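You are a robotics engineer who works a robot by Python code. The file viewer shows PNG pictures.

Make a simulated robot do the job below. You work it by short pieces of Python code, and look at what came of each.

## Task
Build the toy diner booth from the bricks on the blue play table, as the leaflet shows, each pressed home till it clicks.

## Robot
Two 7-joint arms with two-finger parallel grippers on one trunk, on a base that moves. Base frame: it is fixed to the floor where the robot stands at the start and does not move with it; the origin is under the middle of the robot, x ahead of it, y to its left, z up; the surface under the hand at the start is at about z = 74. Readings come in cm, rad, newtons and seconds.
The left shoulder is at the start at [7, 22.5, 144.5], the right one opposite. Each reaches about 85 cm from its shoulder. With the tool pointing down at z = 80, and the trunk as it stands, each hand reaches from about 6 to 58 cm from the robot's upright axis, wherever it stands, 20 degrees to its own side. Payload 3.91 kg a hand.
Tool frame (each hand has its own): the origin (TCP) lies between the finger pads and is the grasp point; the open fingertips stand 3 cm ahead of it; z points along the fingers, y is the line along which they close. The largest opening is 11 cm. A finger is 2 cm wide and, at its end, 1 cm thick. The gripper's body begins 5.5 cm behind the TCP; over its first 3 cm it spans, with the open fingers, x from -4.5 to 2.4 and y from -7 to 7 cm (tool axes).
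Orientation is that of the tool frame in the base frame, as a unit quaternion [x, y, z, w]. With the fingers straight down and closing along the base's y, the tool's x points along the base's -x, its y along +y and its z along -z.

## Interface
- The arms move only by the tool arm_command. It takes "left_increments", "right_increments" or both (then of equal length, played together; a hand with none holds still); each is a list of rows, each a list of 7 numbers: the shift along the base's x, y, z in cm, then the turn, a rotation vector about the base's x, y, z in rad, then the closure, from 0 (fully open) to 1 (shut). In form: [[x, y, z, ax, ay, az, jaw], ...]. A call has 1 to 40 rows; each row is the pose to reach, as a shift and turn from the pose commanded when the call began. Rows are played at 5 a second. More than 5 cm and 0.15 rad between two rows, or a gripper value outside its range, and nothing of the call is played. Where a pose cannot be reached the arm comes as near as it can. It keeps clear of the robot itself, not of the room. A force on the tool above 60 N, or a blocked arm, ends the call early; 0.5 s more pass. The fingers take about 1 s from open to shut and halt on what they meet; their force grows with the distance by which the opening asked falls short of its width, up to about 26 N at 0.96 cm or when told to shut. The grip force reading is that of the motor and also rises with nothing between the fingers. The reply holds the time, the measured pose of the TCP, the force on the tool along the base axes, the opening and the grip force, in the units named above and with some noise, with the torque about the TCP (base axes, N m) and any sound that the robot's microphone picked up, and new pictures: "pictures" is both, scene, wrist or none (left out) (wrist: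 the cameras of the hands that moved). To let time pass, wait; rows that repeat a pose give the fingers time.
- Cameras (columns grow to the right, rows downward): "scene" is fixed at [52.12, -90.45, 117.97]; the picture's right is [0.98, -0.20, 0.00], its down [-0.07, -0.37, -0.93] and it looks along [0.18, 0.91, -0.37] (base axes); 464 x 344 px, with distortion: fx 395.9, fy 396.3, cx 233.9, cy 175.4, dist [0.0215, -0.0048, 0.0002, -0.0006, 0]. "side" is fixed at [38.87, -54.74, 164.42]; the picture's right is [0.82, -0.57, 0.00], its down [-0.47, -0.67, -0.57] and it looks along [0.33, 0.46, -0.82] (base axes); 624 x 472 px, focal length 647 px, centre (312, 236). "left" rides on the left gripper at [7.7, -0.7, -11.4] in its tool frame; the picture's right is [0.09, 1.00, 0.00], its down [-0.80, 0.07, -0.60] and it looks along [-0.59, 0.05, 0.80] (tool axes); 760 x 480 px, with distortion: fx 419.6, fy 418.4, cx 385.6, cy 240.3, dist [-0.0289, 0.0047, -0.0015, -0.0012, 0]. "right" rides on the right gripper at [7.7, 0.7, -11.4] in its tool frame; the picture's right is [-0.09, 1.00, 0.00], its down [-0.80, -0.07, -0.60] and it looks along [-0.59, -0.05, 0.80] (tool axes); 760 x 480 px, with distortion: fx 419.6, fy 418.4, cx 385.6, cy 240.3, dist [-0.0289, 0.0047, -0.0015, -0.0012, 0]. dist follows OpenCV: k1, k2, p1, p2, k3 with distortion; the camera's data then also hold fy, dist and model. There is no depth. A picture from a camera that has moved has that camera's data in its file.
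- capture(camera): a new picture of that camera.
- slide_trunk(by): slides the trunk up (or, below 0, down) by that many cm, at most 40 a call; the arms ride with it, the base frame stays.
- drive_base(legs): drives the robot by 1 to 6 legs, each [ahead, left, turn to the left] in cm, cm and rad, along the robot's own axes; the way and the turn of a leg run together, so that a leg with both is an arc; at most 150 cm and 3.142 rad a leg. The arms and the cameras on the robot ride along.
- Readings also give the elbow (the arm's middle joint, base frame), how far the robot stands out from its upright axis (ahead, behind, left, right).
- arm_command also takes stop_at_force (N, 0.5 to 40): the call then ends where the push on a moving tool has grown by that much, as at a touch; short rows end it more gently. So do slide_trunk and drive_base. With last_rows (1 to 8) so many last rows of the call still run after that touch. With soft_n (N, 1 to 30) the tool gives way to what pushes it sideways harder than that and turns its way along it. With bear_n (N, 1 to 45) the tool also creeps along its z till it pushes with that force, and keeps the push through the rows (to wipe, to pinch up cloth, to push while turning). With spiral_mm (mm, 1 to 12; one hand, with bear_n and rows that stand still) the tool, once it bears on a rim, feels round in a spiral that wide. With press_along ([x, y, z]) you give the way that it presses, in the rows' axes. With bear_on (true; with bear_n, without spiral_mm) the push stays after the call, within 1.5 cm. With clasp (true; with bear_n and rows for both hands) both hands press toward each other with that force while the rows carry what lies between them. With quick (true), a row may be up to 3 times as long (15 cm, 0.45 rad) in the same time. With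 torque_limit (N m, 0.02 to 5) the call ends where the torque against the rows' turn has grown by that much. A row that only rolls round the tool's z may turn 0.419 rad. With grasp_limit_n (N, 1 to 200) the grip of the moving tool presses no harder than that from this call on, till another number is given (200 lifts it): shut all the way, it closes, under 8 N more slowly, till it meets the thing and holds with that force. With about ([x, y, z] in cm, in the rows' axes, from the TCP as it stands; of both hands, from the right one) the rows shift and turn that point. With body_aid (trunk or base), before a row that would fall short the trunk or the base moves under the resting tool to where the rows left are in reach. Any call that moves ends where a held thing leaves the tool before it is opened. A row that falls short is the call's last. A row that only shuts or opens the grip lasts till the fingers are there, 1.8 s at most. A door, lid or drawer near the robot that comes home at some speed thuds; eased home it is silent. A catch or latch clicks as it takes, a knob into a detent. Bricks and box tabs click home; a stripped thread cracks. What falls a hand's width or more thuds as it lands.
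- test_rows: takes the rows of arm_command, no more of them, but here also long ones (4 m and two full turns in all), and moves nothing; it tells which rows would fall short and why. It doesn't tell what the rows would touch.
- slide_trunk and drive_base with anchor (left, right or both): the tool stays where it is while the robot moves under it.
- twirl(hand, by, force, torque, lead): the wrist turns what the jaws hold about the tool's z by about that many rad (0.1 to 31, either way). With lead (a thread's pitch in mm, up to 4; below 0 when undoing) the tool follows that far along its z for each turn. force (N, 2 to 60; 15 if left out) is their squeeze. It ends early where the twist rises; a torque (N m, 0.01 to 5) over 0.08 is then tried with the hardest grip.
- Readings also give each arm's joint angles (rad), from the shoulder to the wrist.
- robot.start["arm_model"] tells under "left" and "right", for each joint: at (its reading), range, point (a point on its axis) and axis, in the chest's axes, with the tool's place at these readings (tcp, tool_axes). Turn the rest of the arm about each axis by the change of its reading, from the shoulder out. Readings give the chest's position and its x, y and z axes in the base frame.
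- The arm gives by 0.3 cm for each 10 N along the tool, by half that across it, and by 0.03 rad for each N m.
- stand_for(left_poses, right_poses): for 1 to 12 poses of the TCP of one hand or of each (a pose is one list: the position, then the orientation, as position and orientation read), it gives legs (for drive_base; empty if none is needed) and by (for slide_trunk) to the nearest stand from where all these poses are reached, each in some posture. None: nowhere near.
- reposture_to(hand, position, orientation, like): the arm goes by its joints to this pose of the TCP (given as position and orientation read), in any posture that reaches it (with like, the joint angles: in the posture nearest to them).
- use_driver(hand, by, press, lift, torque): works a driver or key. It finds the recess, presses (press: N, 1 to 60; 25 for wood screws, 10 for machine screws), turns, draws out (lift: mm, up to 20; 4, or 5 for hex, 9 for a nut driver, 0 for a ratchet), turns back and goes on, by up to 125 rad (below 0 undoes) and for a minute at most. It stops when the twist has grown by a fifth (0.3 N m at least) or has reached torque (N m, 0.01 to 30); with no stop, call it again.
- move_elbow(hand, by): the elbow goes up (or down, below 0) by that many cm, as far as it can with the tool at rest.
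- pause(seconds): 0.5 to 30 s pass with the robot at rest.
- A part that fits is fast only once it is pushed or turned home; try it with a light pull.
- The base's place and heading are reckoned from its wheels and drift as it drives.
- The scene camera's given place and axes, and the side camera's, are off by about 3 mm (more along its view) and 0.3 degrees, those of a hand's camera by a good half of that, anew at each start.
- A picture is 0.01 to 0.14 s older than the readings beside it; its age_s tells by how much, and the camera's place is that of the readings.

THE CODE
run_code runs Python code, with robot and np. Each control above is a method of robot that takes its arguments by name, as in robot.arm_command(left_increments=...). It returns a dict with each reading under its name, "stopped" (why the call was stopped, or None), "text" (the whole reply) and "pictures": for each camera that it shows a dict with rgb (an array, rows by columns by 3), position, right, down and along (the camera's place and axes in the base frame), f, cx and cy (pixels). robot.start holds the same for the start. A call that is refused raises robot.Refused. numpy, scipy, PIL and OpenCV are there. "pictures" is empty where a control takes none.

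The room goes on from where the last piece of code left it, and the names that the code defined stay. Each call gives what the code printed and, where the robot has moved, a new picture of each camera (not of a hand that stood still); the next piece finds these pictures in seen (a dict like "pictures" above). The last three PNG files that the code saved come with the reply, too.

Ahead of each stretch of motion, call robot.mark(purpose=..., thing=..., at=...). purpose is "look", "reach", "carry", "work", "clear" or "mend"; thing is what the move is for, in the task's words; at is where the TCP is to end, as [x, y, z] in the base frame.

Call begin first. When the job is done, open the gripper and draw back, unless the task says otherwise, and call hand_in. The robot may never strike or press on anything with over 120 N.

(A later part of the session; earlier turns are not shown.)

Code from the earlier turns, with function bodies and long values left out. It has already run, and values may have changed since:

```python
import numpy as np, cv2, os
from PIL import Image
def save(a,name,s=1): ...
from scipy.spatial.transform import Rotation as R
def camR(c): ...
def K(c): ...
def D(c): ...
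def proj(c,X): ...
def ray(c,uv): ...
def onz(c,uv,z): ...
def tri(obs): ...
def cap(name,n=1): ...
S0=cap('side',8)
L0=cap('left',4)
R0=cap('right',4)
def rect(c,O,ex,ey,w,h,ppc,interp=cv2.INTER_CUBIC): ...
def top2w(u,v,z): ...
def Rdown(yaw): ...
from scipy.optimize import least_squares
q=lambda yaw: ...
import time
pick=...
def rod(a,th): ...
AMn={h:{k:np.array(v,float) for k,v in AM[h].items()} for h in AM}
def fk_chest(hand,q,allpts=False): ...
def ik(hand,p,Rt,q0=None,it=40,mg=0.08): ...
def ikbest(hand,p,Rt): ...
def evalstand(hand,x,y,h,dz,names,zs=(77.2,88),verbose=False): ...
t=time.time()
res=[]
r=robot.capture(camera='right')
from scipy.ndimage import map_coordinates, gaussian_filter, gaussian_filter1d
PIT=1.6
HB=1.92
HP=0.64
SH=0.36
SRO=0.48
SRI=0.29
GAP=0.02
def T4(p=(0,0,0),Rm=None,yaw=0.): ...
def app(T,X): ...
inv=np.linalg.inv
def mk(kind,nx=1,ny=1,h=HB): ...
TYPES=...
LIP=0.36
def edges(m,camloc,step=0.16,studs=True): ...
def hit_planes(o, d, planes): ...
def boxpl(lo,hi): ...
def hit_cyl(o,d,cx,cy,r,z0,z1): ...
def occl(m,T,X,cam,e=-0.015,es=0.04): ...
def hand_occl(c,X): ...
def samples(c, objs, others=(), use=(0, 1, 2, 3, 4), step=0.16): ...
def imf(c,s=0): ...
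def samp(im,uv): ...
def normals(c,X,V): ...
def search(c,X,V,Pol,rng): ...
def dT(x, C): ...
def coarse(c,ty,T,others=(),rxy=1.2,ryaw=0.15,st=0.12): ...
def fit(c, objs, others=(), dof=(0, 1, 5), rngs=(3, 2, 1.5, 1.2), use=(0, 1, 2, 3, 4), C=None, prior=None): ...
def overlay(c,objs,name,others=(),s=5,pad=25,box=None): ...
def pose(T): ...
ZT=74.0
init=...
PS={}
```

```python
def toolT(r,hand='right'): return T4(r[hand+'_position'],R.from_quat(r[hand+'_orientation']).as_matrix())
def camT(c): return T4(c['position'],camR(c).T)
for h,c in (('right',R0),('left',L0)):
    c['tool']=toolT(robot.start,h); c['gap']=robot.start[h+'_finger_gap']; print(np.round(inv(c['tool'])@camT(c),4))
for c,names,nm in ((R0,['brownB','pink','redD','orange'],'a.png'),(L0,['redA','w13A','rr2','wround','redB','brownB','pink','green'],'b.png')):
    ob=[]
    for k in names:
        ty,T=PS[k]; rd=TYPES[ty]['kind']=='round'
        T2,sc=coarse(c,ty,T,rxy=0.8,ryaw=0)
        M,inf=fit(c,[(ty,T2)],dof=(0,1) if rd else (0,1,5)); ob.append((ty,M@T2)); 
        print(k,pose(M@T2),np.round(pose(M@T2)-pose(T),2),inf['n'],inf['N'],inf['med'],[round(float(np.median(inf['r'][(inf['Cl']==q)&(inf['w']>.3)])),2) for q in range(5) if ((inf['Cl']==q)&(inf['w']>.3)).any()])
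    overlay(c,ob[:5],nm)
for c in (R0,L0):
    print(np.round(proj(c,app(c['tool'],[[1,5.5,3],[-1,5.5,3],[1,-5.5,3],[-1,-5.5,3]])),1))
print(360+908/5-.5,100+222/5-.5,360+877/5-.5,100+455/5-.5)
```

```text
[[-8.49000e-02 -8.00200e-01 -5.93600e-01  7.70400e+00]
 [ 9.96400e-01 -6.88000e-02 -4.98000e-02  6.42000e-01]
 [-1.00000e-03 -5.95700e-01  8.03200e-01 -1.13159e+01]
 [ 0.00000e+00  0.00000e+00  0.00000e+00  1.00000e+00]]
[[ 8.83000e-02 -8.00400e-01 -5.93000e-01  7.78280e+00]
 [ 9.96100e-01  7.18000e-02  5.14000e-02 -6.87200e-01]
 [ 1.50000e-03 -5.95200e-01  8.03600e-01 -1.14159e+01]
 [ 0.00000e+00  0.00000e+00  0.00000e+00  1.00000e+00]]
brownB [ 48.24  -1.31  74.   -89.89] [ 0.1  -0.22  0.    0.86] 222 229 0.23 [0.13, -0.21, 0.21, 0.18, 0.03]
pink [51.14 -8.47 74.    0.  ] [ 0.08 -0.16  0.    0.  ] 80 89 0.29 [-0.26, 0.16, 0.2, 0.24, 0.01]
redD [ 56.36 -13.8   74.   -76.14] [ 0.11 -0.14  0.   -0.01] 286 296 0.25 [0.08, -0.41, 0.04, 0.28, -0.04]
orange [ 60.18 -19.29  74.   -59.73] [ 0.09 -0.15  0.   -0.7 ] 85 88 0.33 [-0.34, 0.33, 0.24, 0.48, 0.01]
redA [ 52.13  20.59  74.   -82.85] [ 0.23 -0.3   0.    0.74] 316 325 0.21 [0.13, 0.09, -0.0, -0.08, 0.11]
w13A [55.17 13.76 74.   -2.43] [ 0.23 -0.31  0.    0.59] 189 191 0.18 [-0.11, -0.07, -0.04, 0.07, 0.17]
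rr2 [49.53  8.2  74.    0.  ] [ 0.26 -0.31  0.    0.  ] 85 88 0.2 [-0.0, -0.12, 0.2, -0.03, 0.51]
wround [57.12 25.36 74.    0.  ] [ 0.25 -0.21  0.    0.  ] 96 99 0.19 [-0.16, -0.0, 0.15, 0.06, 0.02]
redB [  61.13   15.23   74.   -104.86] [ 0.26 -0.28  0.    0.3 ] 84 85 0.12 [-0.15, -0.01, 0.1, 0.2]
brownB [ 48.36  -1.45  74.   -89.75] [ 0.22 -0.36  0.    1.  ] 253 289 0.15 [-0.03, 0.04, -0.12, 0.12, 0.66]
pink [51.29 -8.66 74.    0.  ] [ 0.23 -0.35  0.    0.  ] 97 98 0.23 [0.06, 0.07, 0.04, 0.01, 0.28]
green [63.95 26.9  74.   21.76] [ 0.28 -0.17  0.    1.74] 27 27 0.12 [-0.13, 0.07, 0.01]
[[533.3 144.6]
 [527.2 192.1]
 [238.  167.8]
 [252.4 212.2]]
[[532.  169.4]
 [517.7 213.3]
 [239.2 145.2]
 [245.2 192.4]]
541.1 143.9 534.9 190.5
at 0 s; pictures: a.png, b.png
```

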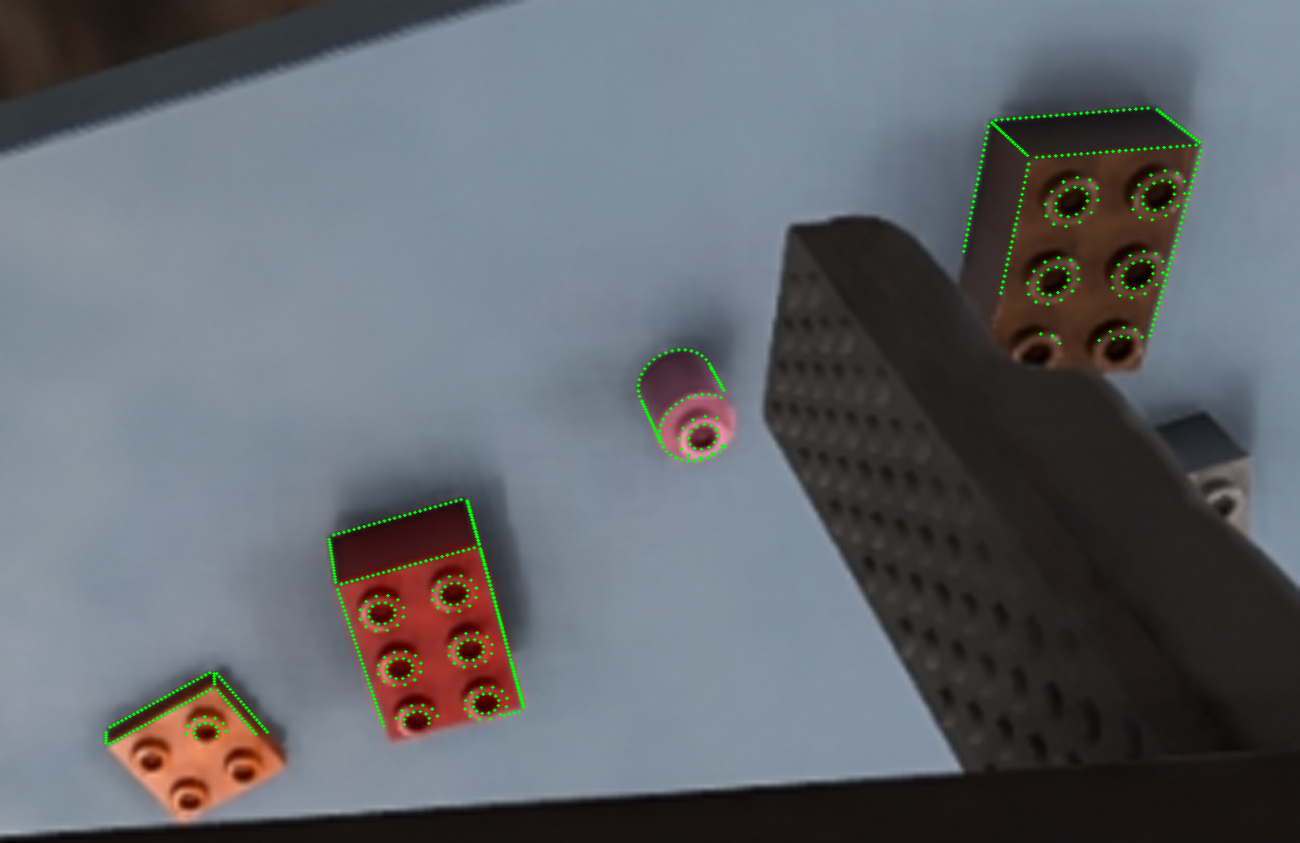

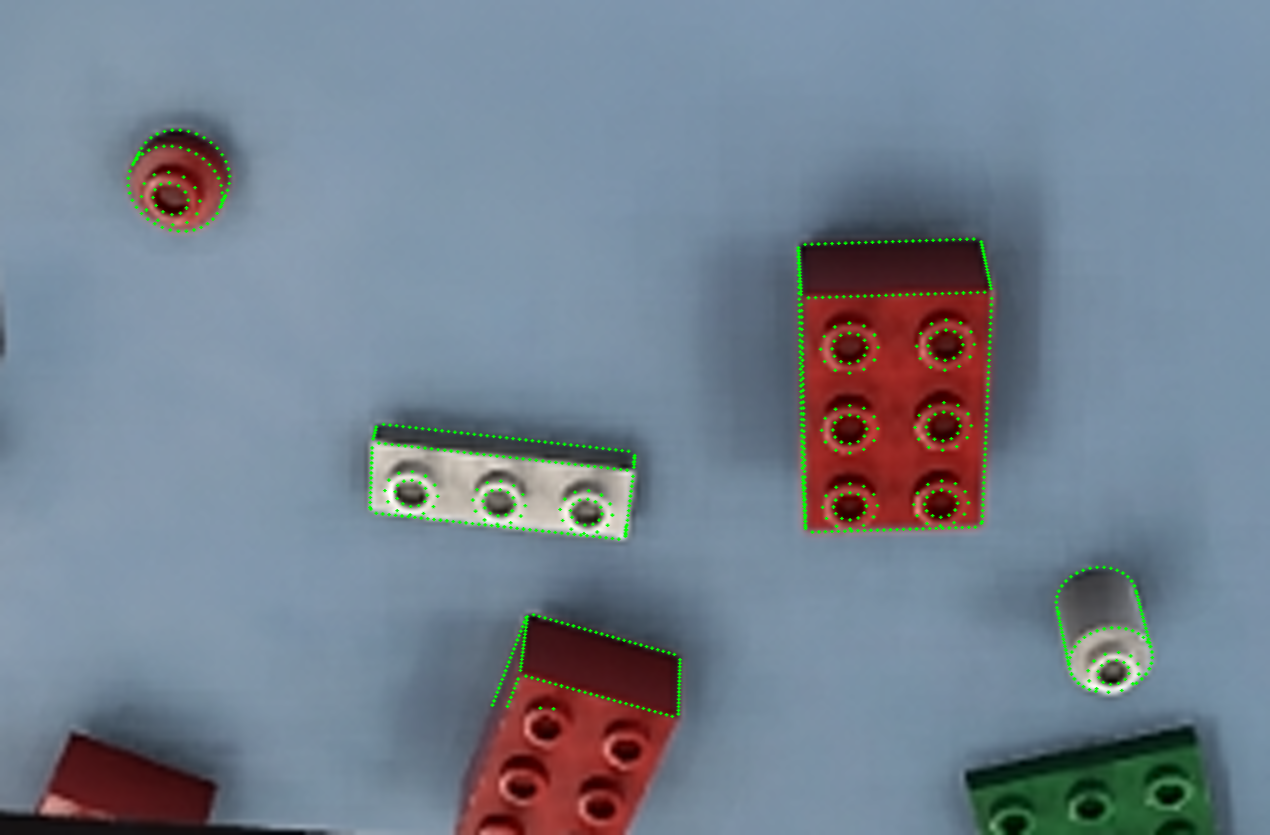

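```python
LOG=[]
def short(r,hand='right'):
    ex=[l for l in r['text'].split('\n') if not any(l.startswith(p) for p in ('left_','right_','clock','trunk','robot x','stands','chest'))]
    print('t=%.1f'%r['clock'],'pos',r[hand+'_position'],'F',r[hand+'_wrist_force'],'tq',r[hand+'_ft_torque'],'gap',r[hand+'_finger_gap'],'gf',r[hand+'_grip_force'],'stop',r['stopped'],ex)
robot.mark(purpose='reach',thing='grey 2x3 brick',at=[54.9,1.5,77.9])
r=robot.drive_base(legs=[[18.5,-5.9,0.711]])
print(r['text']); LOG.append(r)
V1=cap('right',4); V1['tool']=toolT(r); V1['gap']=r['right_finger_gap']
print(np.round(inv(V1['tool'])@camT(V1),4))
```

```text
clock: 2.5
left_position: [39.53, 39.69, 95.43]
left_orientation: [-0.34, 0.94, 0.0, 0.0]
left_wrist_force: [0.0, -0.8, -0.2]
left_ft_torque: [0.03, 0.0, -0.01]
left_finger_gap: 11.01
left_grip_force: 0.0
left_joint angles: [-0.124, 0.028, -0.187, 1.752, 0.079, -1.627, 0.112]
left_elbow: [8.22, 21.81, 114.32]
right_position: [61.51, 12.0, 95.48]
right_orientation: [-0.341, 0.94, 0.0, 0.0]
right_wrist_force: [-0.4, -0.3, -0.2]
right_ft_torque: [-0.01, -0.01, -0.01]
right_finger_gap: 11.02
right_grip_force: 0.2
right_joint angles: [-0.164, 0.017, -0.108, 1.789, -0.017, -1.623, 0.127]
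right_elbow: [36.31, -14.47, 114.43]
trunk travel left (down, up): [-94.0, 0.0]
robot x, y, heading: [18.71, 0.67, 0.696]
stands out: [45.4, 26.5, 28.3, 28.2]
chest position: [18.85, 0.7, 144.41]
chest axes: [[0.7686, 0.6398, -0.0013], [-0.6398, 0.7686, 0.0001], [0.0011, 0.0007, 1.0]]
[[ -0.0888  -0.8012  -0.5918   7.7928]
 [  0.9961  -0.0714  -0.0527   0.6078]
 [ -0.      -0.5941   0.8044 -11.32  ]
 [  0.       0.       0.       1.    ]]
at 2 s; pictures: scene, right, left, side
```

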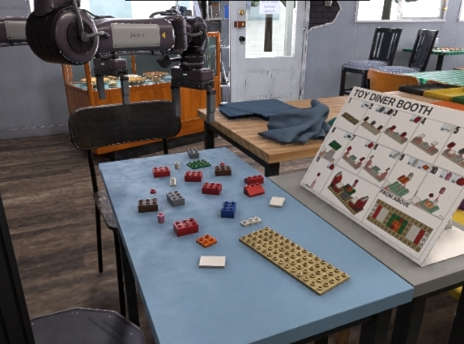

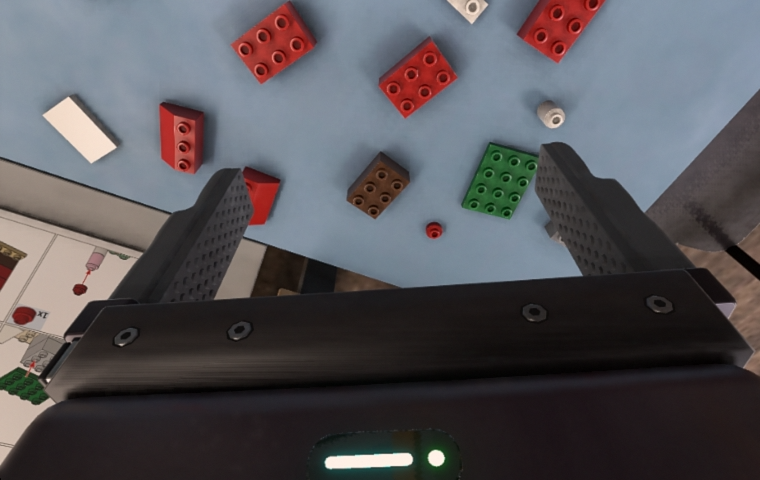

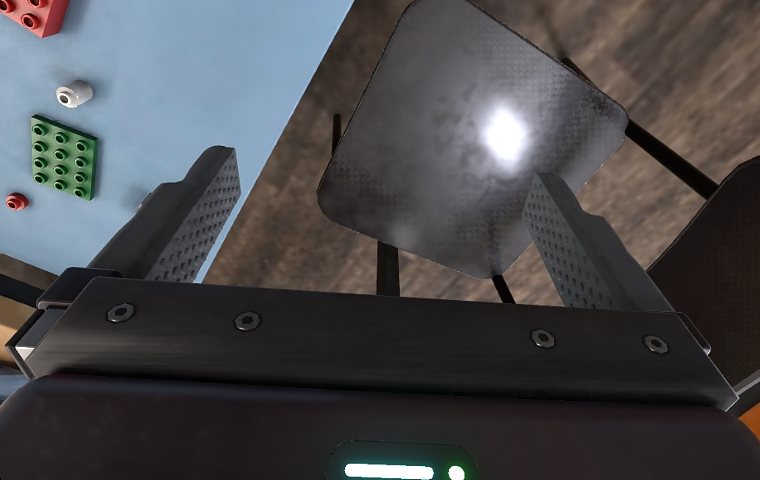

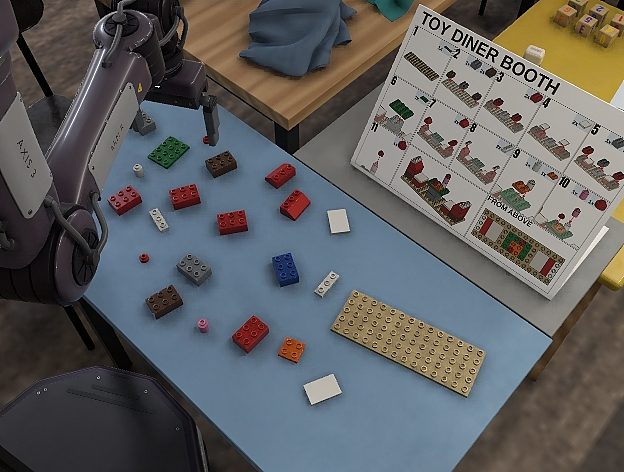

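```python
S1=cap('side',6)
ty,T=PS['brownB']; M,inf=fit(S1,[(ty,T)],rngs=(2,1.5,1)); PS['brownB']=(ty,M@T); print(pose(M@T))
got={}
for k in ['redC','redB','brownA','green','rr1','wround','slopeB','tileB','redA']:
    ty,T=PS[k]; rd=TYPES[ty]['kind']=='round'
    T2,sc=coarse(V1,ty,T,rxy=1.2,ryaw=0)
    M,inf=fit(V1,[(ty,T2)],dof=(0,1) if rd else (0,1,5)); got[k]=(ty,M@T2)
    print(k,pose(M@T2),np.round(pose(M@T2)-pose(T),2),round(sc,2),inf['n'],inf['N'],inf['med'])
overlay(V1,list(got.values()),'a.png');
def rigid2(Aa,Bb):
    Aa=np.array(Aa);Bb=np.array(Bb);ma=Aa.mean(0);mb=Bb.mean(0);a=Aa-ma;b=Bb-mb
    th=np.arctan2((a[:,0]*b[:,1]-a[:,1]*b[:,0]).sum(),(a[:,:2]*b[:,:2]).sum()); Rm=R.from_euler('z',th).as_matrix()
    return T4(mb-Rm@ma,Rm)
G=rigid2([PS[k][1][:3,3] for k in got],[got[k][1][:3,3] for k in got]); print(pose(G))
for k in got: print(k,np.round((G@PS[k][1])[:3,3]-got[k][1][:3,3],2))
W={k:(ty,G@T) for k,(ty,T) in PS.items()}
```

```text
[ 48.12  -1.1   74.   -89.87]
redC [  64.72    4.62   74.   -113.76] [-0.09 -1.29  0.   -0.9 ] 0.46 273 279 0.24
redB [  60.94   14.28   74.   -106.08] [ 0.07 -1.23  0.   -0.92] 0.71 318 324 0.21
brownA [ 70.05  16.97  74.   -93.57] [ 0.13 -1.39  0.   -0.8 ] 0.28 312 324 0.16
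green [63.95 25.77 74.   19.13] [ 0.28 -1.3   0.   -0.89] 0.51 438 453 0.18
rr1 [71.26 24.18 74.    0.  ] [ 0.27 -1.44  0.    0.  ] 0.56 73 87 0.4
wround [57.13 24.4  74.    0.  ] [ 0.26 -1.17  0.    0.  ] 0.67 94 104 0.25
slopeB [ 76.41   1.68  74.   -71.27] [ 0.68 -1.19  0.   -1.65] 0.39 121 277 0.4
tileB [ 79.82  -5.34  74.   -27.56] [-0.18 -1.36  0.   -0.89] 0.53 89 137 0.14
redA [ 52.04  19.78  74.   -84.18] [ 0.14 -1.11  0.   -0.59] 0.68 192 198 0.26
[ 0.07 -0.84  0.   -0.38]
redC [0.2  0.02 0.  ]
redB [ 0.11 -0.01  0.  ]
brownA [0.06 0.09 0.  ]
green [-0.02  0.04  0.  ]
rr1 [-0.02  0.13  0.  ]
wround [-0.02 -0.05  0.  ]
slopeB [-0.59 -0.15  0.  ]
tileB [ 0.23 -0.01  0.  ]
redA [ 0.07 -0.08  0.  ]
at 2 s; pictures: a.png
```

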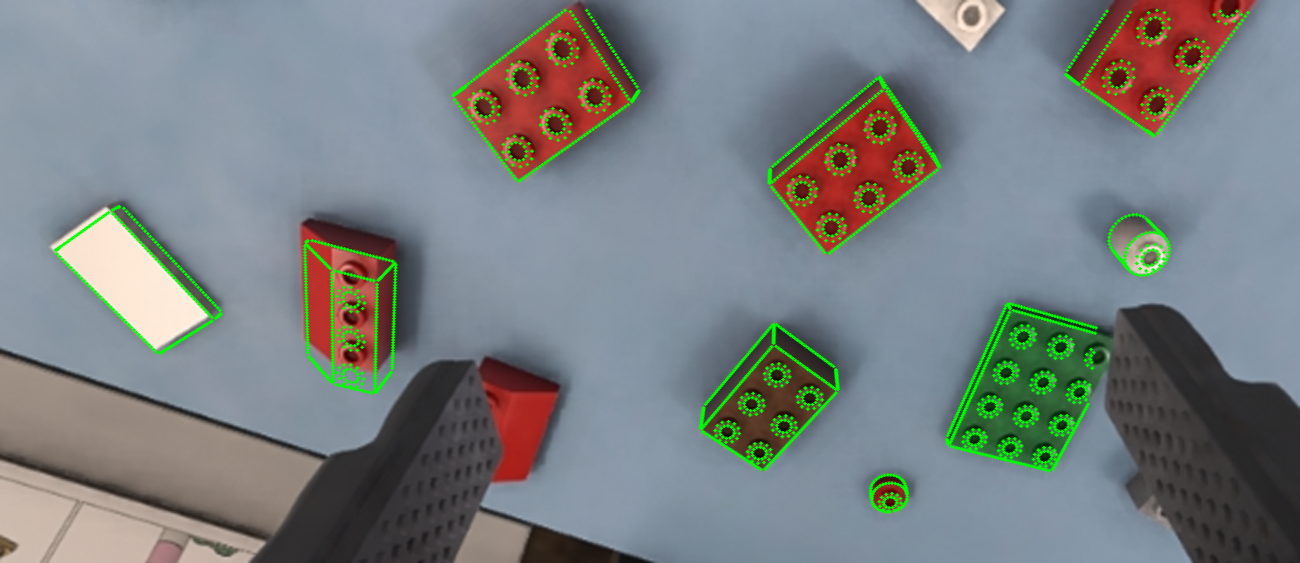

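```python
good=['redC','redB','brownA','green','wround','redA','rr1']
G=rigid2([PS[k][1][:3,3] for k in good],[got[k][1][:3,3] for k in good]); print(pose(G))
W={k:(ty,G@T) for k,(ty,T) in PS.items()}
for k in ['slopeB','tileB']:
    ty,T=W[k]; T2,sc=coarse(V1,ty,T,rxy=0.5,ryaw=0); M,inf=fit(V1,[(ty,T2)]); got[k]=(ty,M@T2); print(k,np.round(pose(M@T2)-pose(T),2),inf['med'])
good+=['slopeB','tileB']
G=rigid2([PS[k][1][:3,3] for k in good],[got[k][1][:3,3] for k in good]); print(pose(G))
W={k:(ty,G@T) for k,(ty,T) in PS.items()}
VIEWS=[(V1,dict(got))]
MOUNT=T4([7.7,0.7,-11.4],R.from_matrix(np.array([[-0.087,0.996,0],[-0.801,-0.070,-0.595],[-0.592,-0.052,0.804]]).T).as_matrix())
MS=[inv(R0['tool'])@camT(R0),inv(V1['tool'])@camT(V1)]
robot.mark(purpose='reach',thing='grey 2x3 brick',at=list(np.round(W['grayB'][1][:3,3]+[0,0,3.9],1)))
r=robot.slide_trunk(by=-11); LOG.append(r); print(r['text'])
V2=cap('right',4); V2['tool']=toolT(r); V2['gap']=r['right_finger_gap']; MS.append(inv(V2['tool'])@camT(V2)); print(np.round(MS[-1],4))
cur=toolT(r); cy=np.arctan2(-cur[1,0],-cur[0,0])
for k,(ty,T) in W.items():
    yw=np.arctan2(T[1,0],T[0,0]); 
    if yw>1.2: yw-=np.pi
    if TYPES[ty]['kind']=='round': yw=-0.6
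    ps=[T[:3,3]] if k!='base' else [app(T,[x,0,0]) for x in (-10.4,0,10.4)]
    for p in ps:
        rows=[list(np.array([p[0],p[1],z])-cur[:3,3])+[0,0,yw-cy,0.3] for z in (88,77.1)]
        t=robot.test_rows(right_increments=rows); print(k,np.round(p,1),round(np.degrees(yw)),t['text'].replace('\n',' | ')[:260])
```

```text
[-0.19 -0.18  0.   -1.  ]
slopeB [ 0.    0.03  0.   -0.6 ] 0.22
tileB [-0.01  0.04  0.    0.16] 0.1
[-0.18 -0.2   0.   -0.97]
clock: 4.3
left_position: [39.55, 39.83, 84.44]
left_orientation: [-0.34, 0.94, 0.0, -0.001]
left_wrist_force: [-0.1, 0.6, 0.6]
left_ft_torque: [-0.01, 0.03, 0.02]
left_finger_gap: 11.01
left_grip_force: 0.1
left_joint angles: [-0.12, 0.028, -0.188, 1.751, 0.084, -1.627, 0.108]
left_elbow: [8.27, 21.82, 103.55]
right_position: [61.72, 12.1, 84.42]
right_orientation: [-0.341, 0.94, -0.001, -0.001]
right_wrist_force: [0.1, 0.7, -0.4]
right_ft_torque: [0.03, -0.03, 0.0]
right_finger_gap: 11.02
right_grip_force: 0.0
right_joint angles: [-0.162, 0.016, -0.106, 1.789, -0.024, -1.625, 0.133]
right_elbow: [36.4, -14.07, 103.57]
trunk travel left (down, up): [-83.0, 11.0]
robot x, y, heading: [18.72, 0.68, 0.696]
stands out: [45.6, 26.5, 28.3, 28.2]
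chest position: [18.95, 0.98, 133.42]
chest axes: [[0.7685, 0.6398, -0.0022], [-0.6398, 0.7685, 0.0001], [0.0018, 0.0014, 1.0]]
[[-8.90000e-02 -8.00700e-01 -5.92400e-01  7.92060e+00]
 [ 9.96000e-01 -7.37000e-02 -5.01000e-02  7.41400e-01]
 [-3.50000e-03 -5.94500e-01  8.04100e-01 -1.14406e+01]
 [ 0.00000e+00  0.00000e+00  0.00000e+00  1.00000e+00]]
grayA [63.3 35.  74. ] 3 every row is in reach
green [63.9 25.8 74. ] 19 every row is in reach
rr1 [71.2 24.2 74. ] -34 every row is in reach
brownA [70. 17. 74.] -94 every row is in reach
wround [57.1 24.4 74. ] -34 every row is in reach
redA [52.1 19.8 74. ] -85 every row is in reach
redB [60.9 14.3 74. ] -106 every row is in reach
redC [64.7  4.6 74. ] -114 every row is in reach
w13A [55.  12.9 74. ] -4 every row is in reach
rr2 [49.2  7.5 74. ] -34 every row is in reach
grayB [54.7  0.3 74. ] 14 every row is in reach
brownB [47.9 -2.1 74. ] -91 every row is in reach
pink [50.7 -9.4 74. ] -34 right hand would fall short: row 2 (row 2: the arm would meet the robot's body; short by 10.9 cm and 0.0 rad; another posture of the arm reaches the last pose; with body_aid the robot looks for a place from which the rows are in reach)
redD [ 55.8 -14.8  74. ] -77 right hand would fall short: row 2 (row 2: the arm would meet the robot's body; short by 9.5 cm and 0.0 rad; another posture of the arm reaches the last pose; with body_aid the robot looks for a place from which the rows are in reach)
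orange [ 59.6 -20.4  74. ] -60 right hand would fall short: row 1, 2 (row 1: the arm would meet the robot's body; short by 3.3 cm and 0.175 rad; another posture of the arm reaches the last pose; with body_aid the robot looks for a place from which the rows are in reach)
tileA [ 59.6 -28.1  74. ] -104 right hand would fall short: row 2 (row 2: the arm would meet the robot's body; short by 5.9 cm and 0.0 rad; another posture of the arm reaches the last pose; with body_aid the robot looks for a place from which the rows are in reach)
tileB [79.7 -5.5 74. ] -28 every row is in reach
w13B [ 70.7 -14.3  74. ] -73 every row is in reach
slopeA [77.4  8.8 74. ] -80 every row is in reach
slopeB [75.6  1.4 74. ] -71 every row is in reach
blue [66.7 -8.5 74. ] -19 every row is in reach
base [ 70.3 -20.1  74. ] -65 every row is in reach
base [ 74.7 -29.5  74. ] -65 every row is in reach
base [ 79.1 -38.9  74. ] -65 every row is in reach
at 4 s; pictures: scene, right, left, side
```

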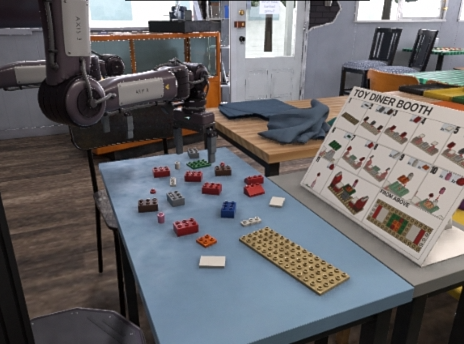

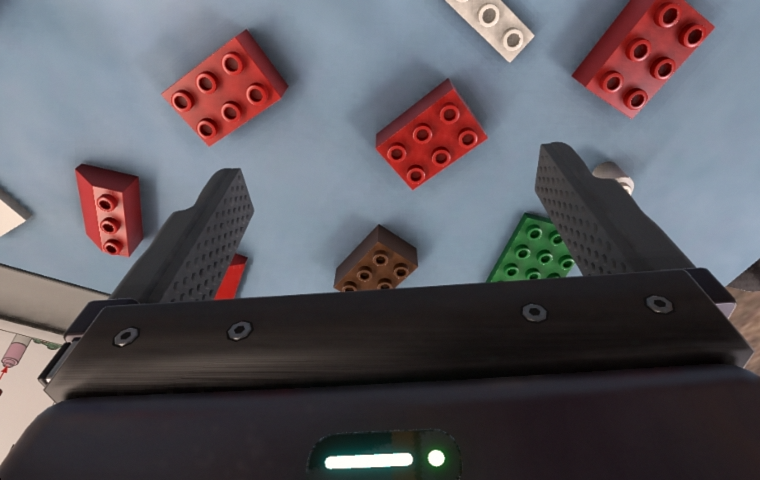

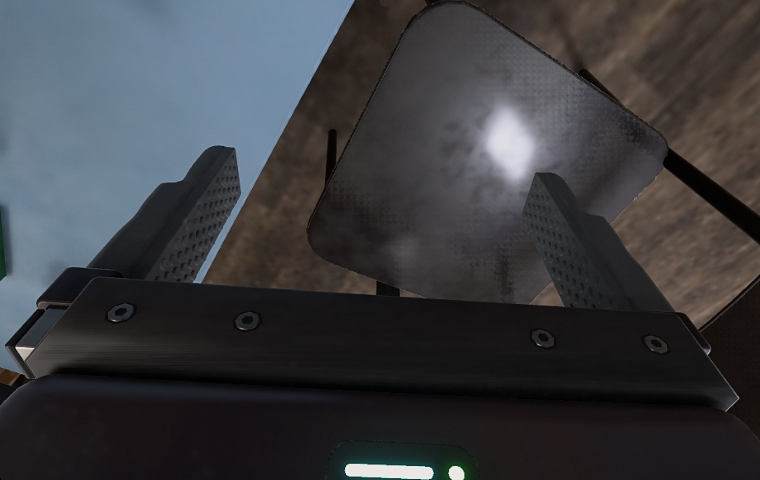

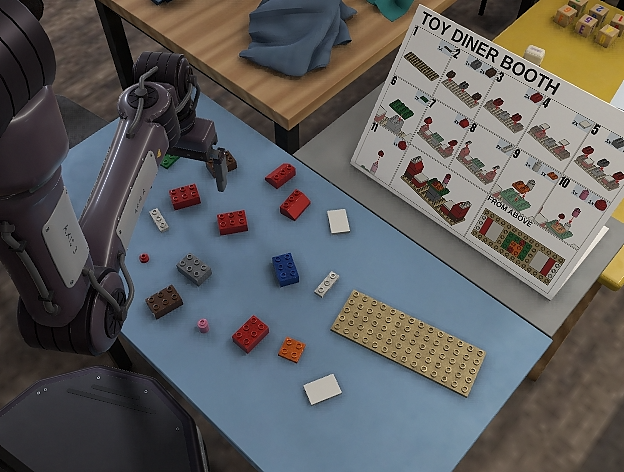

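```python
def visible(c,k,frac=0.45):
    ty,T=W[k]; m=TYPES[ty]; P=edges(m,app(inv(T),c['position']))[0]
    try: X=samples(c,[(ty,T)])[0]
    except Exception: return False
    return len(X)>frac*0.7*len(P)
def survey(c,names=None,rxy=0.4,verbose=True):
    got={}
    for k in (names or list(W)):
        if not visible(c,k): continue
        ty,T=W[k]; rd=TYPES[ty]['kind']=='round'; oth=[v for kk,v in W.items() if kk!=k and np.linalg.norm(v[1][:3,3]-T[:3,3])<7]
        T2,sc=coarse(c,ty,T,oth,rxy=rxy,ryaw=0,st=0.08)
        M,inf=fit(c,[(ty,T2)],oth,dof=(0,1) if rd else (0,1,5)); got[k]=(ty,M@T2)
        if verbose: print(k,pose(M@T2),np.round(pose(M@T2)-pose(T),2),round(float(sc),2),inf['n'],inf['N'],inf['med'])
    return got
g2=survey(V2); VIEWS.append((V2,g2)); overlay(V2,list(g2.values()),'a.png')
for i in range(3):
    c=cap('right'); print(c['position'],c['along'],c['age_s'])
print(V2['position'],V2['along'],seen['right']['position'])
```

```text
brownA [ 70.02  17.12  74.   -93.48] [-0.02  0.15  0.    0.27] 0.76 167 168 0.21
redA [ 52.    19.98  74.   -84.48] [-0.07  0.18  0.    0.08] 0.66 230 268 0.28
redB [  60.9    14.43   74.   -106.11] [-0.05  0.15  0.    0.03] 0.76 314 324 0.22
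redC [  64.69    4.75   74.   -113.99] [-0.03  0.14  0.   -0.16] 0.69 262 292 0.23
w13A [54.92 13.09 74.   -3.61] [-0.07  0.16  0.    0.38] 0.89 123 123 0.18
slopeB [ 75.54   1.57  74.   -70.46] [-0.05  0.19  0.    0.13] 0.62 153 217 0.25
[55.18  7.62 95.88] [ 0.4857  0.3393 -0.8056] 0.106
[55.18  7.62 95.88] [ 0.4857  0.3393 -0.8056] 0.106
[55.18  7.62 95.88] [ 0.4857  0.3393 -0.8056] 0.106
[55.18  7.62 95.88] [ 0.4857  0.3393 -0.8056] [55.18  7.62 95.88]
at 4 s; pictures: a.png
```

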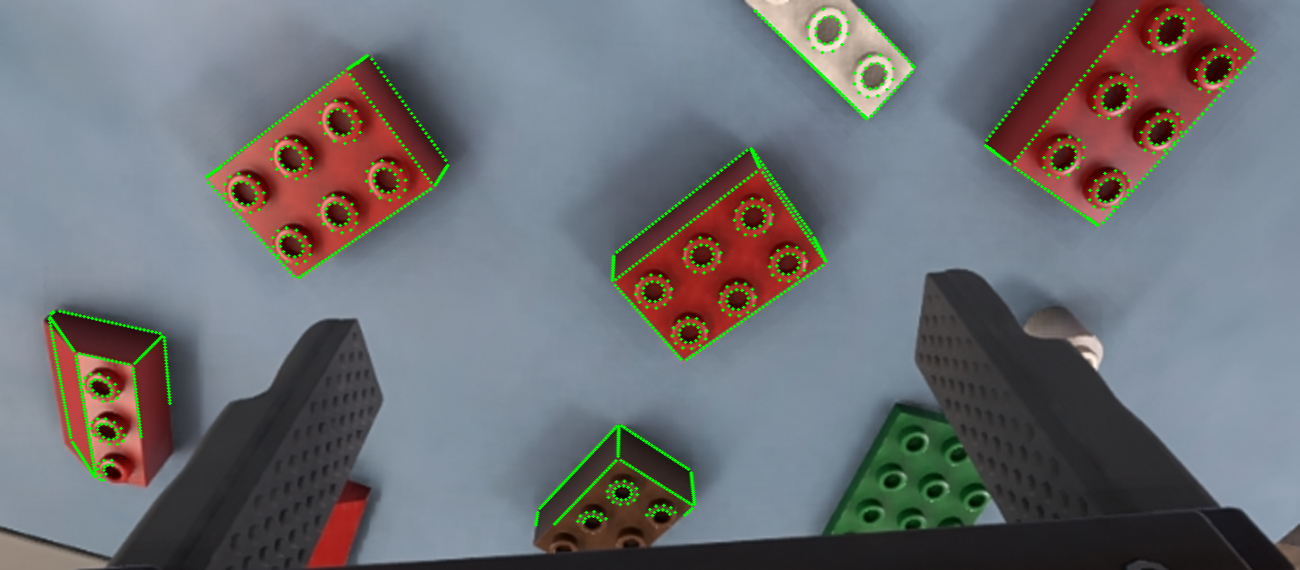

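```python
def yawof(T): return np.arctan2(-T[1,0],-T[0,0])
def pyaw(T): return np.arctan2(T[1,0],T[0,0])
wrap=lambda a:(a+np.pi)%(2*np.pi)-np.pi
class St: pass
st=St(); st.p=(np.array(r['right_position'])+(camT(V2)@inv(MOUNT))[:3,3])/2; st.yaw=yawof(toolT(r)); st.jaw=0.; st.r=r; st.tilt=np.zeros(3)
def jaw(op): return float(np.clip(1-op/11.0,0,1))
sm=lambda s:(lambda t:t*t*(3-2*t))(np.clip(s,0,1))
def plan(p1,yaw1,jaw1=None,zc=None,via=(),up=1.5,down=0.0,v=4.0,w=0.135,p0=None,yaw0=None,jaw0=None,jspan=(0.,0.7)):
    p0=st.p if p0 is None else np.array(p0,float); yaw0=st.yaw if yaw0 is None else yaw0; jaw0=st.jaw if jaw0 is None else jaw0
    jaw1=jaw0 if jaw1 is None else jaw1; p1=np.array(p1,float)
    wp=[p0]
    if zc is not None and zc>p0[2]+0.2: wp.append(np.r_[p0[:2],zc])
    else: up=0
    wp+=[np.array(q,float) for q in via]
    if zc is not None and zc>p1[2]+0.2: wp.append(np.r_[p1[:2],zc])
    wp.append(p1); pts=[wp[0]]
    for i in range(1,len(wp)-1):
        a,b,c=wp[i-1],wp[i],wp[i+1]; la=np.linalg.norm(b-a); lc=np.linalg.norm(c-b)
        ra=max(la-up,0.01) if i==1 and up>0 else (la/2 if i>1 else la*0.9); rc=max(lc-down,0.01) if i==len(wp)-2 else lc/2
        ra=min(ra,8);rc=min(rc,8); q0=b+(a-b)/la*ra; q1=b+(c-b)/lc*rc
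        for t in np.linspace(0,1,20): pts.append((1-t)**2*q0+2*t*(1-t)*b+t*t*q1)
    pts.append(wp[-1]); pts=np.array(pts); s=np.r_[0,np.cumsum(np.linalg.norm(np.diff(pts,axis=0),axis=1)+1e-9)]; L=s[-1]
    u=np.linspace(0,L,600); X=np.stack([np.interp(u,s,pts[:,k]) for k in range(3)],1)
    f=np.clip((u-up)/max(L-up-down,1e-6),0,1); Y=yaw0+(yaw1-yaw0)*(0.5*f+0.5*sm(f)); J=jaw0+(jaw1-jaw0)*np.clip((f-jspan[0])/(jspan[1]-jspan[0]),0,1)
    c=np.maximum(np.linalg.norm(np.diff(X,axis=0),axis=1)/v,np.abs(np.diff(Y))/w)+1e-9; cs=np.r_[0,np.cumsum(c)]; Ct=cs[-1]
    ta=min(2.5,np.sqrt(Ct*2.5)); vm=ta/2.5; Tt=Ct/vm+ta; n=max(int(np.ceil(Tt)),1); t=np.arange(1,n+1)/n*Tt
    d=np.where(t<ta,vm*t*t/(2*ta),np.where(t>Tt-ta,Ct-vm*(Tt-t)**2/(2*ta),vm*(t-ta/2)))
    return np.stack([np.interp(d,cs,z) for z in (X[:,0],X[:,1],X[:,2],Y,J)],1)
def torows(A): return [[float(a[0]-st.p[0]),float(a[1]-st.p[1]),float(a[2]-st.p[2]),0.,0.,float(a[3]-st.yaw),float(np.clip(a[4],0,1))] for a in A]
def test(A): return robot.test_rows(right_increments=torows(A))['text']
def play(A,check=True,quiet=False,**kw):
    A=np.array(A,float); rows=torows(A)
    if check:
        t=robot.test_rows(right_increments=rows)['text']
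        if 'every row is in reach' not in t: raise RuntimeError(t)
    r=robot.arm_command(right_increments=rows,**kw); LOG.append(r); st.r=r
    if r['stopped'] or 'bear_n' in kw or 'soft_n' in kw:
        st.p=np.array(r['right_position'],float); st.yaw=st.yaw+wrap(yawof(toolT(r))-st.yaw) if abs(wrap(yawof(toolT(r))-A[-1,3]))>0.02 else A[-1,3]
    else: st.p=A[-1,:3].copy(); st.yaw=A[-1,3]
    st.jaw=A[-1,4]
    if not quiet:
        short(r); T=toolT(r); print('   meas-cmd',np.round(T[:3,3]-st.p,2),'rot',np.round(R.from_matrix(T[:3,:3]@Rdown(st.yaw).T).as_rotvec(),4),'q',r['right_joint angles'],'rows',len(A))
    return r
def look(n=4):
    c=cap('right',n); c['tool0']=toolT(st.r); c['gap']=st.r['right_finger_gap']; c['cam0']=camT(c); c['cmd']=T4(st.p,Rdown(st.yaw))
    MS.append(inv(c['tool0'])@c['cam0']); c['tool']=c['cam0']@inv(MOUNT); return c
def graspyaw(k,near):
    y=pyaw(W[k][1]); return near+wrap(2*(y-near))/2
k='grayB'; T=W[k][1]; gy=graspyaw(k,0)
A=plan([T[0,3],T[1,3],80.6],gy,jaw(7.0),zc=84.4); print(np.round(A,2))
r=play(A); c=look(); g=survey(c); VIEWS.append((c,g)); overlay(c,list(g.values()),'a.png');
```

```text
[[6.127e+01 1.148e+01 8.444e+01 6.900e-01 2.000e-02]
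 [6.025e+01 9.740e+00 8.443e+01 6.400e-01 9.000e-02]
 [5.859e+01 6.900e+00 8.442e+01 5.300e-01 2.000e-01]
 [5.684e+01 3.930e+00 8.412e+01 4.100e-01 3.200e-01]
 [5.531e+01 1.310e+00 8.293e+01 3.100e-01 3.600e-01]
 [5.477e+01 4.000e-01 8.127e+01 2.600e-01 3.600e-01]
 [5.473e+01 3.300e-01 8.060e+01 2.500e-01 3.600e-01]]
t=6.9 pos [54.62, 0.25, 80.59] F [-0.3, 0.0, -0.3] tq [0.0, 0.0, -0.01] gap 7.04 gf 0.0 stop None ["right joints allow a turn about the tool's z of: [1.571, -5.411]"]
   meas-cmd [-0.11 -0.08 -0.01] rot [-0.0007  0.006  -0.0015] q [-0.585, -0.04, 0.016, 1.998, 0.129, -1.414, 0.283] rows 7
w13A [55.07 13.17 74.   -3.62] [0.08 0.24 0.   0.37] 0.75 167 195 0.26
rr2 [49.32  7.7  74.   -0.97] [0.09 0.23 0.   0.  ] 0.74 85 88 0.47
grayB [54.82  0.53 74.   14.58] [0.09 0.2  0.   0.24] 0.62 266 294 0.31
pink [50.77 -9.23 74.   -0.97] [0.04 0.14 0.   0.  ] 0.6 67 74 0.25
redD [ 55.89 -14.7   74.   -77.04] [0.06 0.12 0.   0.06] 0.69 176 213 0.36
at 7 s; pictures: scene, right, side, a.png
```

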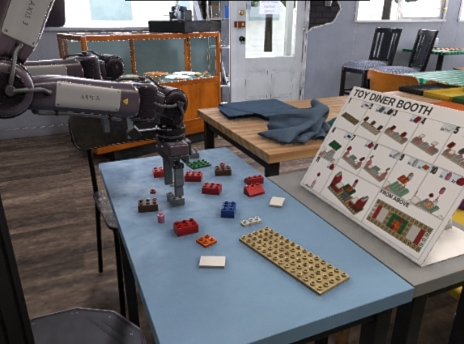

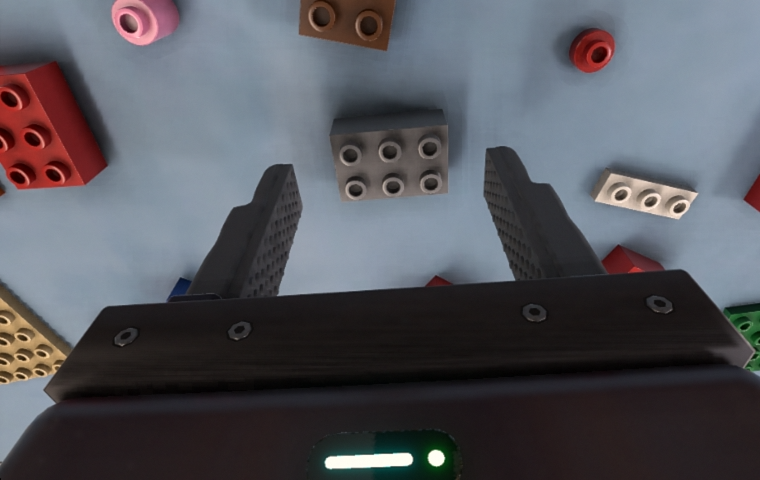

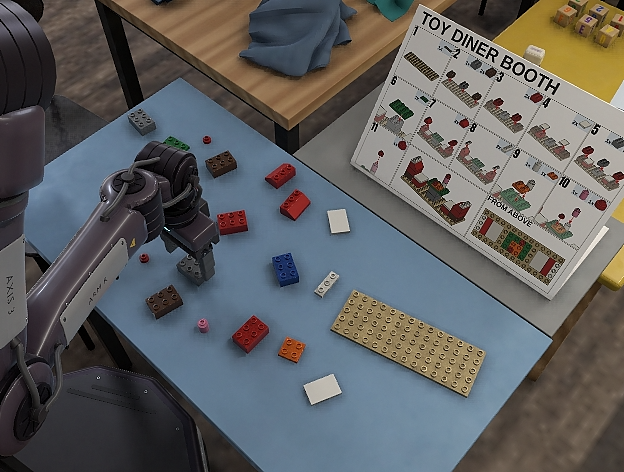

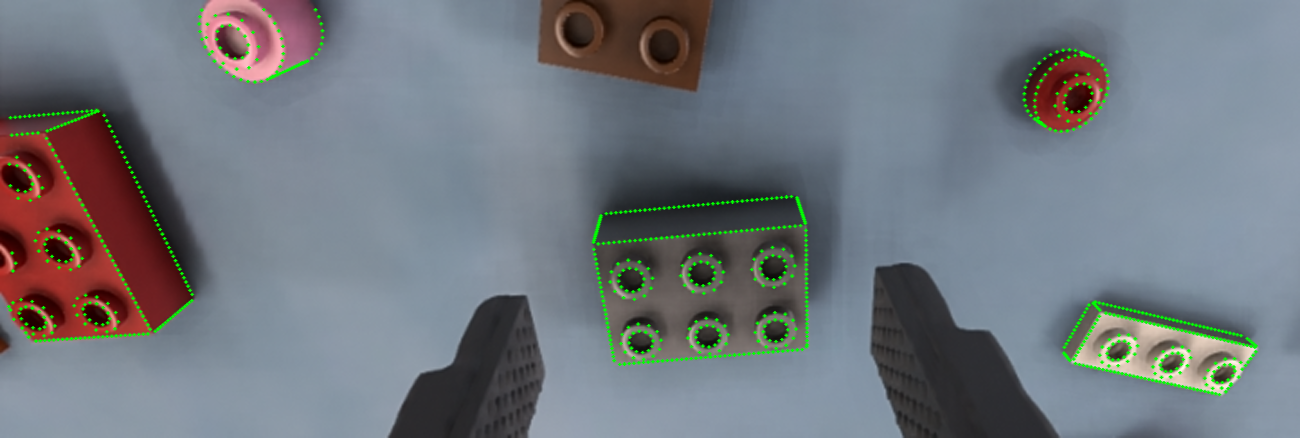

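```python
def with_pose(c,Tc):
    d=dict(c); d['position']=Tc[:3,3]; d['right'],d['down'],d['along']=Tc[:3,0],Tc[:3,1],Tc[:3,2]; return d
def collect(views):
    data=[]
    for vi,(c,g) in enumerate(views):
        for k,(ty,T) in g.items():
            if ty=='slope': continue
            oth=[v for kk,v in g.items() if kk!=k and np.linalg.norm(v[1][:3,3]-T[:3,3])<7]
            X,V,Pol,Cl=samples(c,[(ty,T)],oth); tg,n,w,off=search(c,X,V,Pol,1.5); P=app(inv(T),X); m=TYPES[ty]
            B=np.zeros((len(P),3,7))
            for i,p in enumerate(P):
                if Cl[i]>=3:
                    s=min(m['studs'],key=lambda s:np.hypot(p[0]-s[0],p[1]-s[1])); d=np.r_[p[:2]-s,0]; d/=np.linalg.norm(d)
                    B[i,2,0]=1; B[i,:,1 if Cl[i]==3 else 2]=d; B[i,2,4 if m['h']>1 else 5]=1
                else:
                    if m['kind']=='round': B[i,:2,6]=p[:2]/np.linalg.norm(p[:2])
                    else: B[i,0,3]=np.sign(p[0])*(abs(p[0])>m['a']-1e-3); B[i,1,3]=np.sign(p[1])*(abs(p[1])>m['b']-1e-3)
                    B[i,2,4 if m['h']>1 else 5]=p[2]/m['h']
            data.append((vi,k,ty,T,P,B,tg,n,w))
    return data
def BA(views,verbose=True):
    data=collect(views); names=sorted({d[1] for d in data}); T0={d[1]:d[3] for d in data}; nv=len(views)
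    def f(x):
        dm=x[:7]; dM=x[7:13]; dz=x[13]; xv=x[14:14+6*nv].reshape(nv,6); xo=x[14+6*nv:].reshape(-1,3); out=[]
        cs=[with_pose(c,dT(xv[i],c['tool'][:3,3])@c['tool']@MOUNT@dT(dM,np.zeros(3))) for i,(c,g) in enumerate(views)]
        for vi,k,ty,T,P,B,tg,n,w in data:
            o=xo[names.index(k)]; Tk=dT(np.array([o[0],o[1],dz,0,0,o[2]]),T0[k][:3,3])@T0[k]
            r=np.sqrt(w)*((proj(cs[vi],app(Tk,P+B@dm))-tg)*n).sum(1); out.append(np.sign(r)*np.sqrt(2*0.3**2*(np.sqrt(1+(r/0.3)**2)-1))/0.8)
        out+=[dm/0.1,dM/[.17,.17,.17,.003,.003,.003],[dz/0.3],(xv/[.06,.06,.06,.002,.002,.002]).ravel(),xo[:,2]/0.2]
        return np.concatenate(out)
    s=least_squares(f,np.zeros(14+6*nv+3*len(names)),max_nfev=12); x=s.x; sd=np.sqrt(np.diag(inv(s.jac.T@s.jac)))
    print('dims SH,SRI,SRO,side,HB,HP,round',np.round(x[:7],3),np.round(sd[:7],3)); print('mount(cam axes)',np.round(x[7:13],4),np.round(sd[7:13],4)); print('dz',x[13],sd[13]); print(np.round(x[14:14+6*nv].reshape(nv,6),3))
    return x
for cc,_ in VIEWS:
    if 'cam0' not in cc: cc['tool0']=cc['tool']; cc['cam0']=camT(cc); cc['tool']=cc['cam0']@inv(MOUNT)
print(np.round([m[:3,3] for m in MS],3)); print(np.round([R.from_matrix(m[:3,:3]@MOUNT[:3,:3].T).as_rotvec() for m in MS],4))
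x=BA(VIEWS)
im=np.concatenate([c['rgb'][140:220,250:320],c['rgb'][135:215,470:540]],1); save(np.clip(im*1.6,0,255).astype(np.uint8),'a.png',10)
```

```text
[[  7.704   0.642 -11.316]
 [  7.793   0.608 -11.32 ]
 [  7.921   0.741 -11.441]
 [  7.706   0.689 -11.444]]
[[-0.001  -0.0014 -0.0022]
 [-0.0002  0.0006  0.0016]
 [-0.0036 -0.0001  0.0019]
 [-0.0007 -0.0012  0.001 ]]
dims SH,SRI,SRO,side,HB,HP,round [ 0.07  -0.002 -0.017 -0.01  -0.049 -0.042 -0.012] [0.005 0.002 0.002 0.002 0.009 0.014 0.004]
mount(cam axes) [-0.0851  0.0016  0.0212 -0.0017  0.0003  0.    ] [0.128  0.1362 0.1413 0.0016 0.002  0.0024]
dz 0.04641066207360427 0.15227794206430872
[[ 0.     0.053  0.051  0.002  0.001 -0.   ]
 [ 0.021 -0.041  0.009 -0.    -0.002 -0.   ]
 [-0.021 -0.012 -0.061 -0.     0.     0.001]]
at 7 s; pictures: a.png
```

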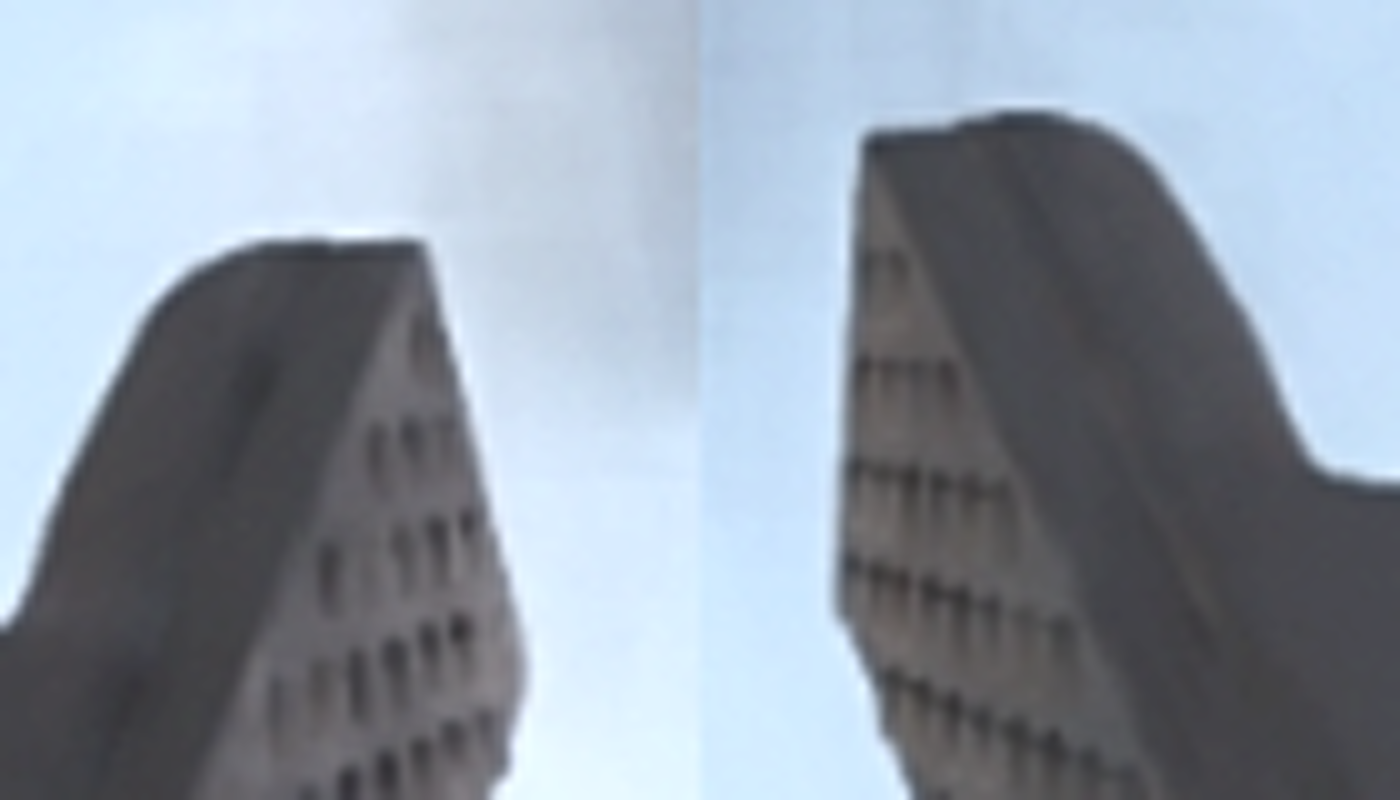

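```python
im=np.concatenate([V2['rgb'][145:225,200:270],V2['rgb'][130:210,520:590]],1); save(np.clip(im*1.6,0,255).astype(np.uint8),'a.png',10)
im=np.concatenate([V1['rgb'][145:225,200:270],V1['rgb'][130:210,520:590]],1); save(np.clip(im*1.6,0,255).astype(np.uint8),'b.png',10)
SH=0.43;SRO=0.468;SRI=0.29;GAP=0.025
TYPES={'b23':mk('box',2,3,HB),'tile':mk('tile',2,3,HP),'p34':mk('box',4,3,HP),'p22':mk('box',2,2,HP),'p13':mk('box',1,3,HP),'slope':mk('slope',2,3,HB),'rb':mk('round',1,1,HB),'rp':mk('round',1,1,HP),'base':mk('box',14,5,HP)}
```

```text
at 7 s; pictures: a.png, b.png
```

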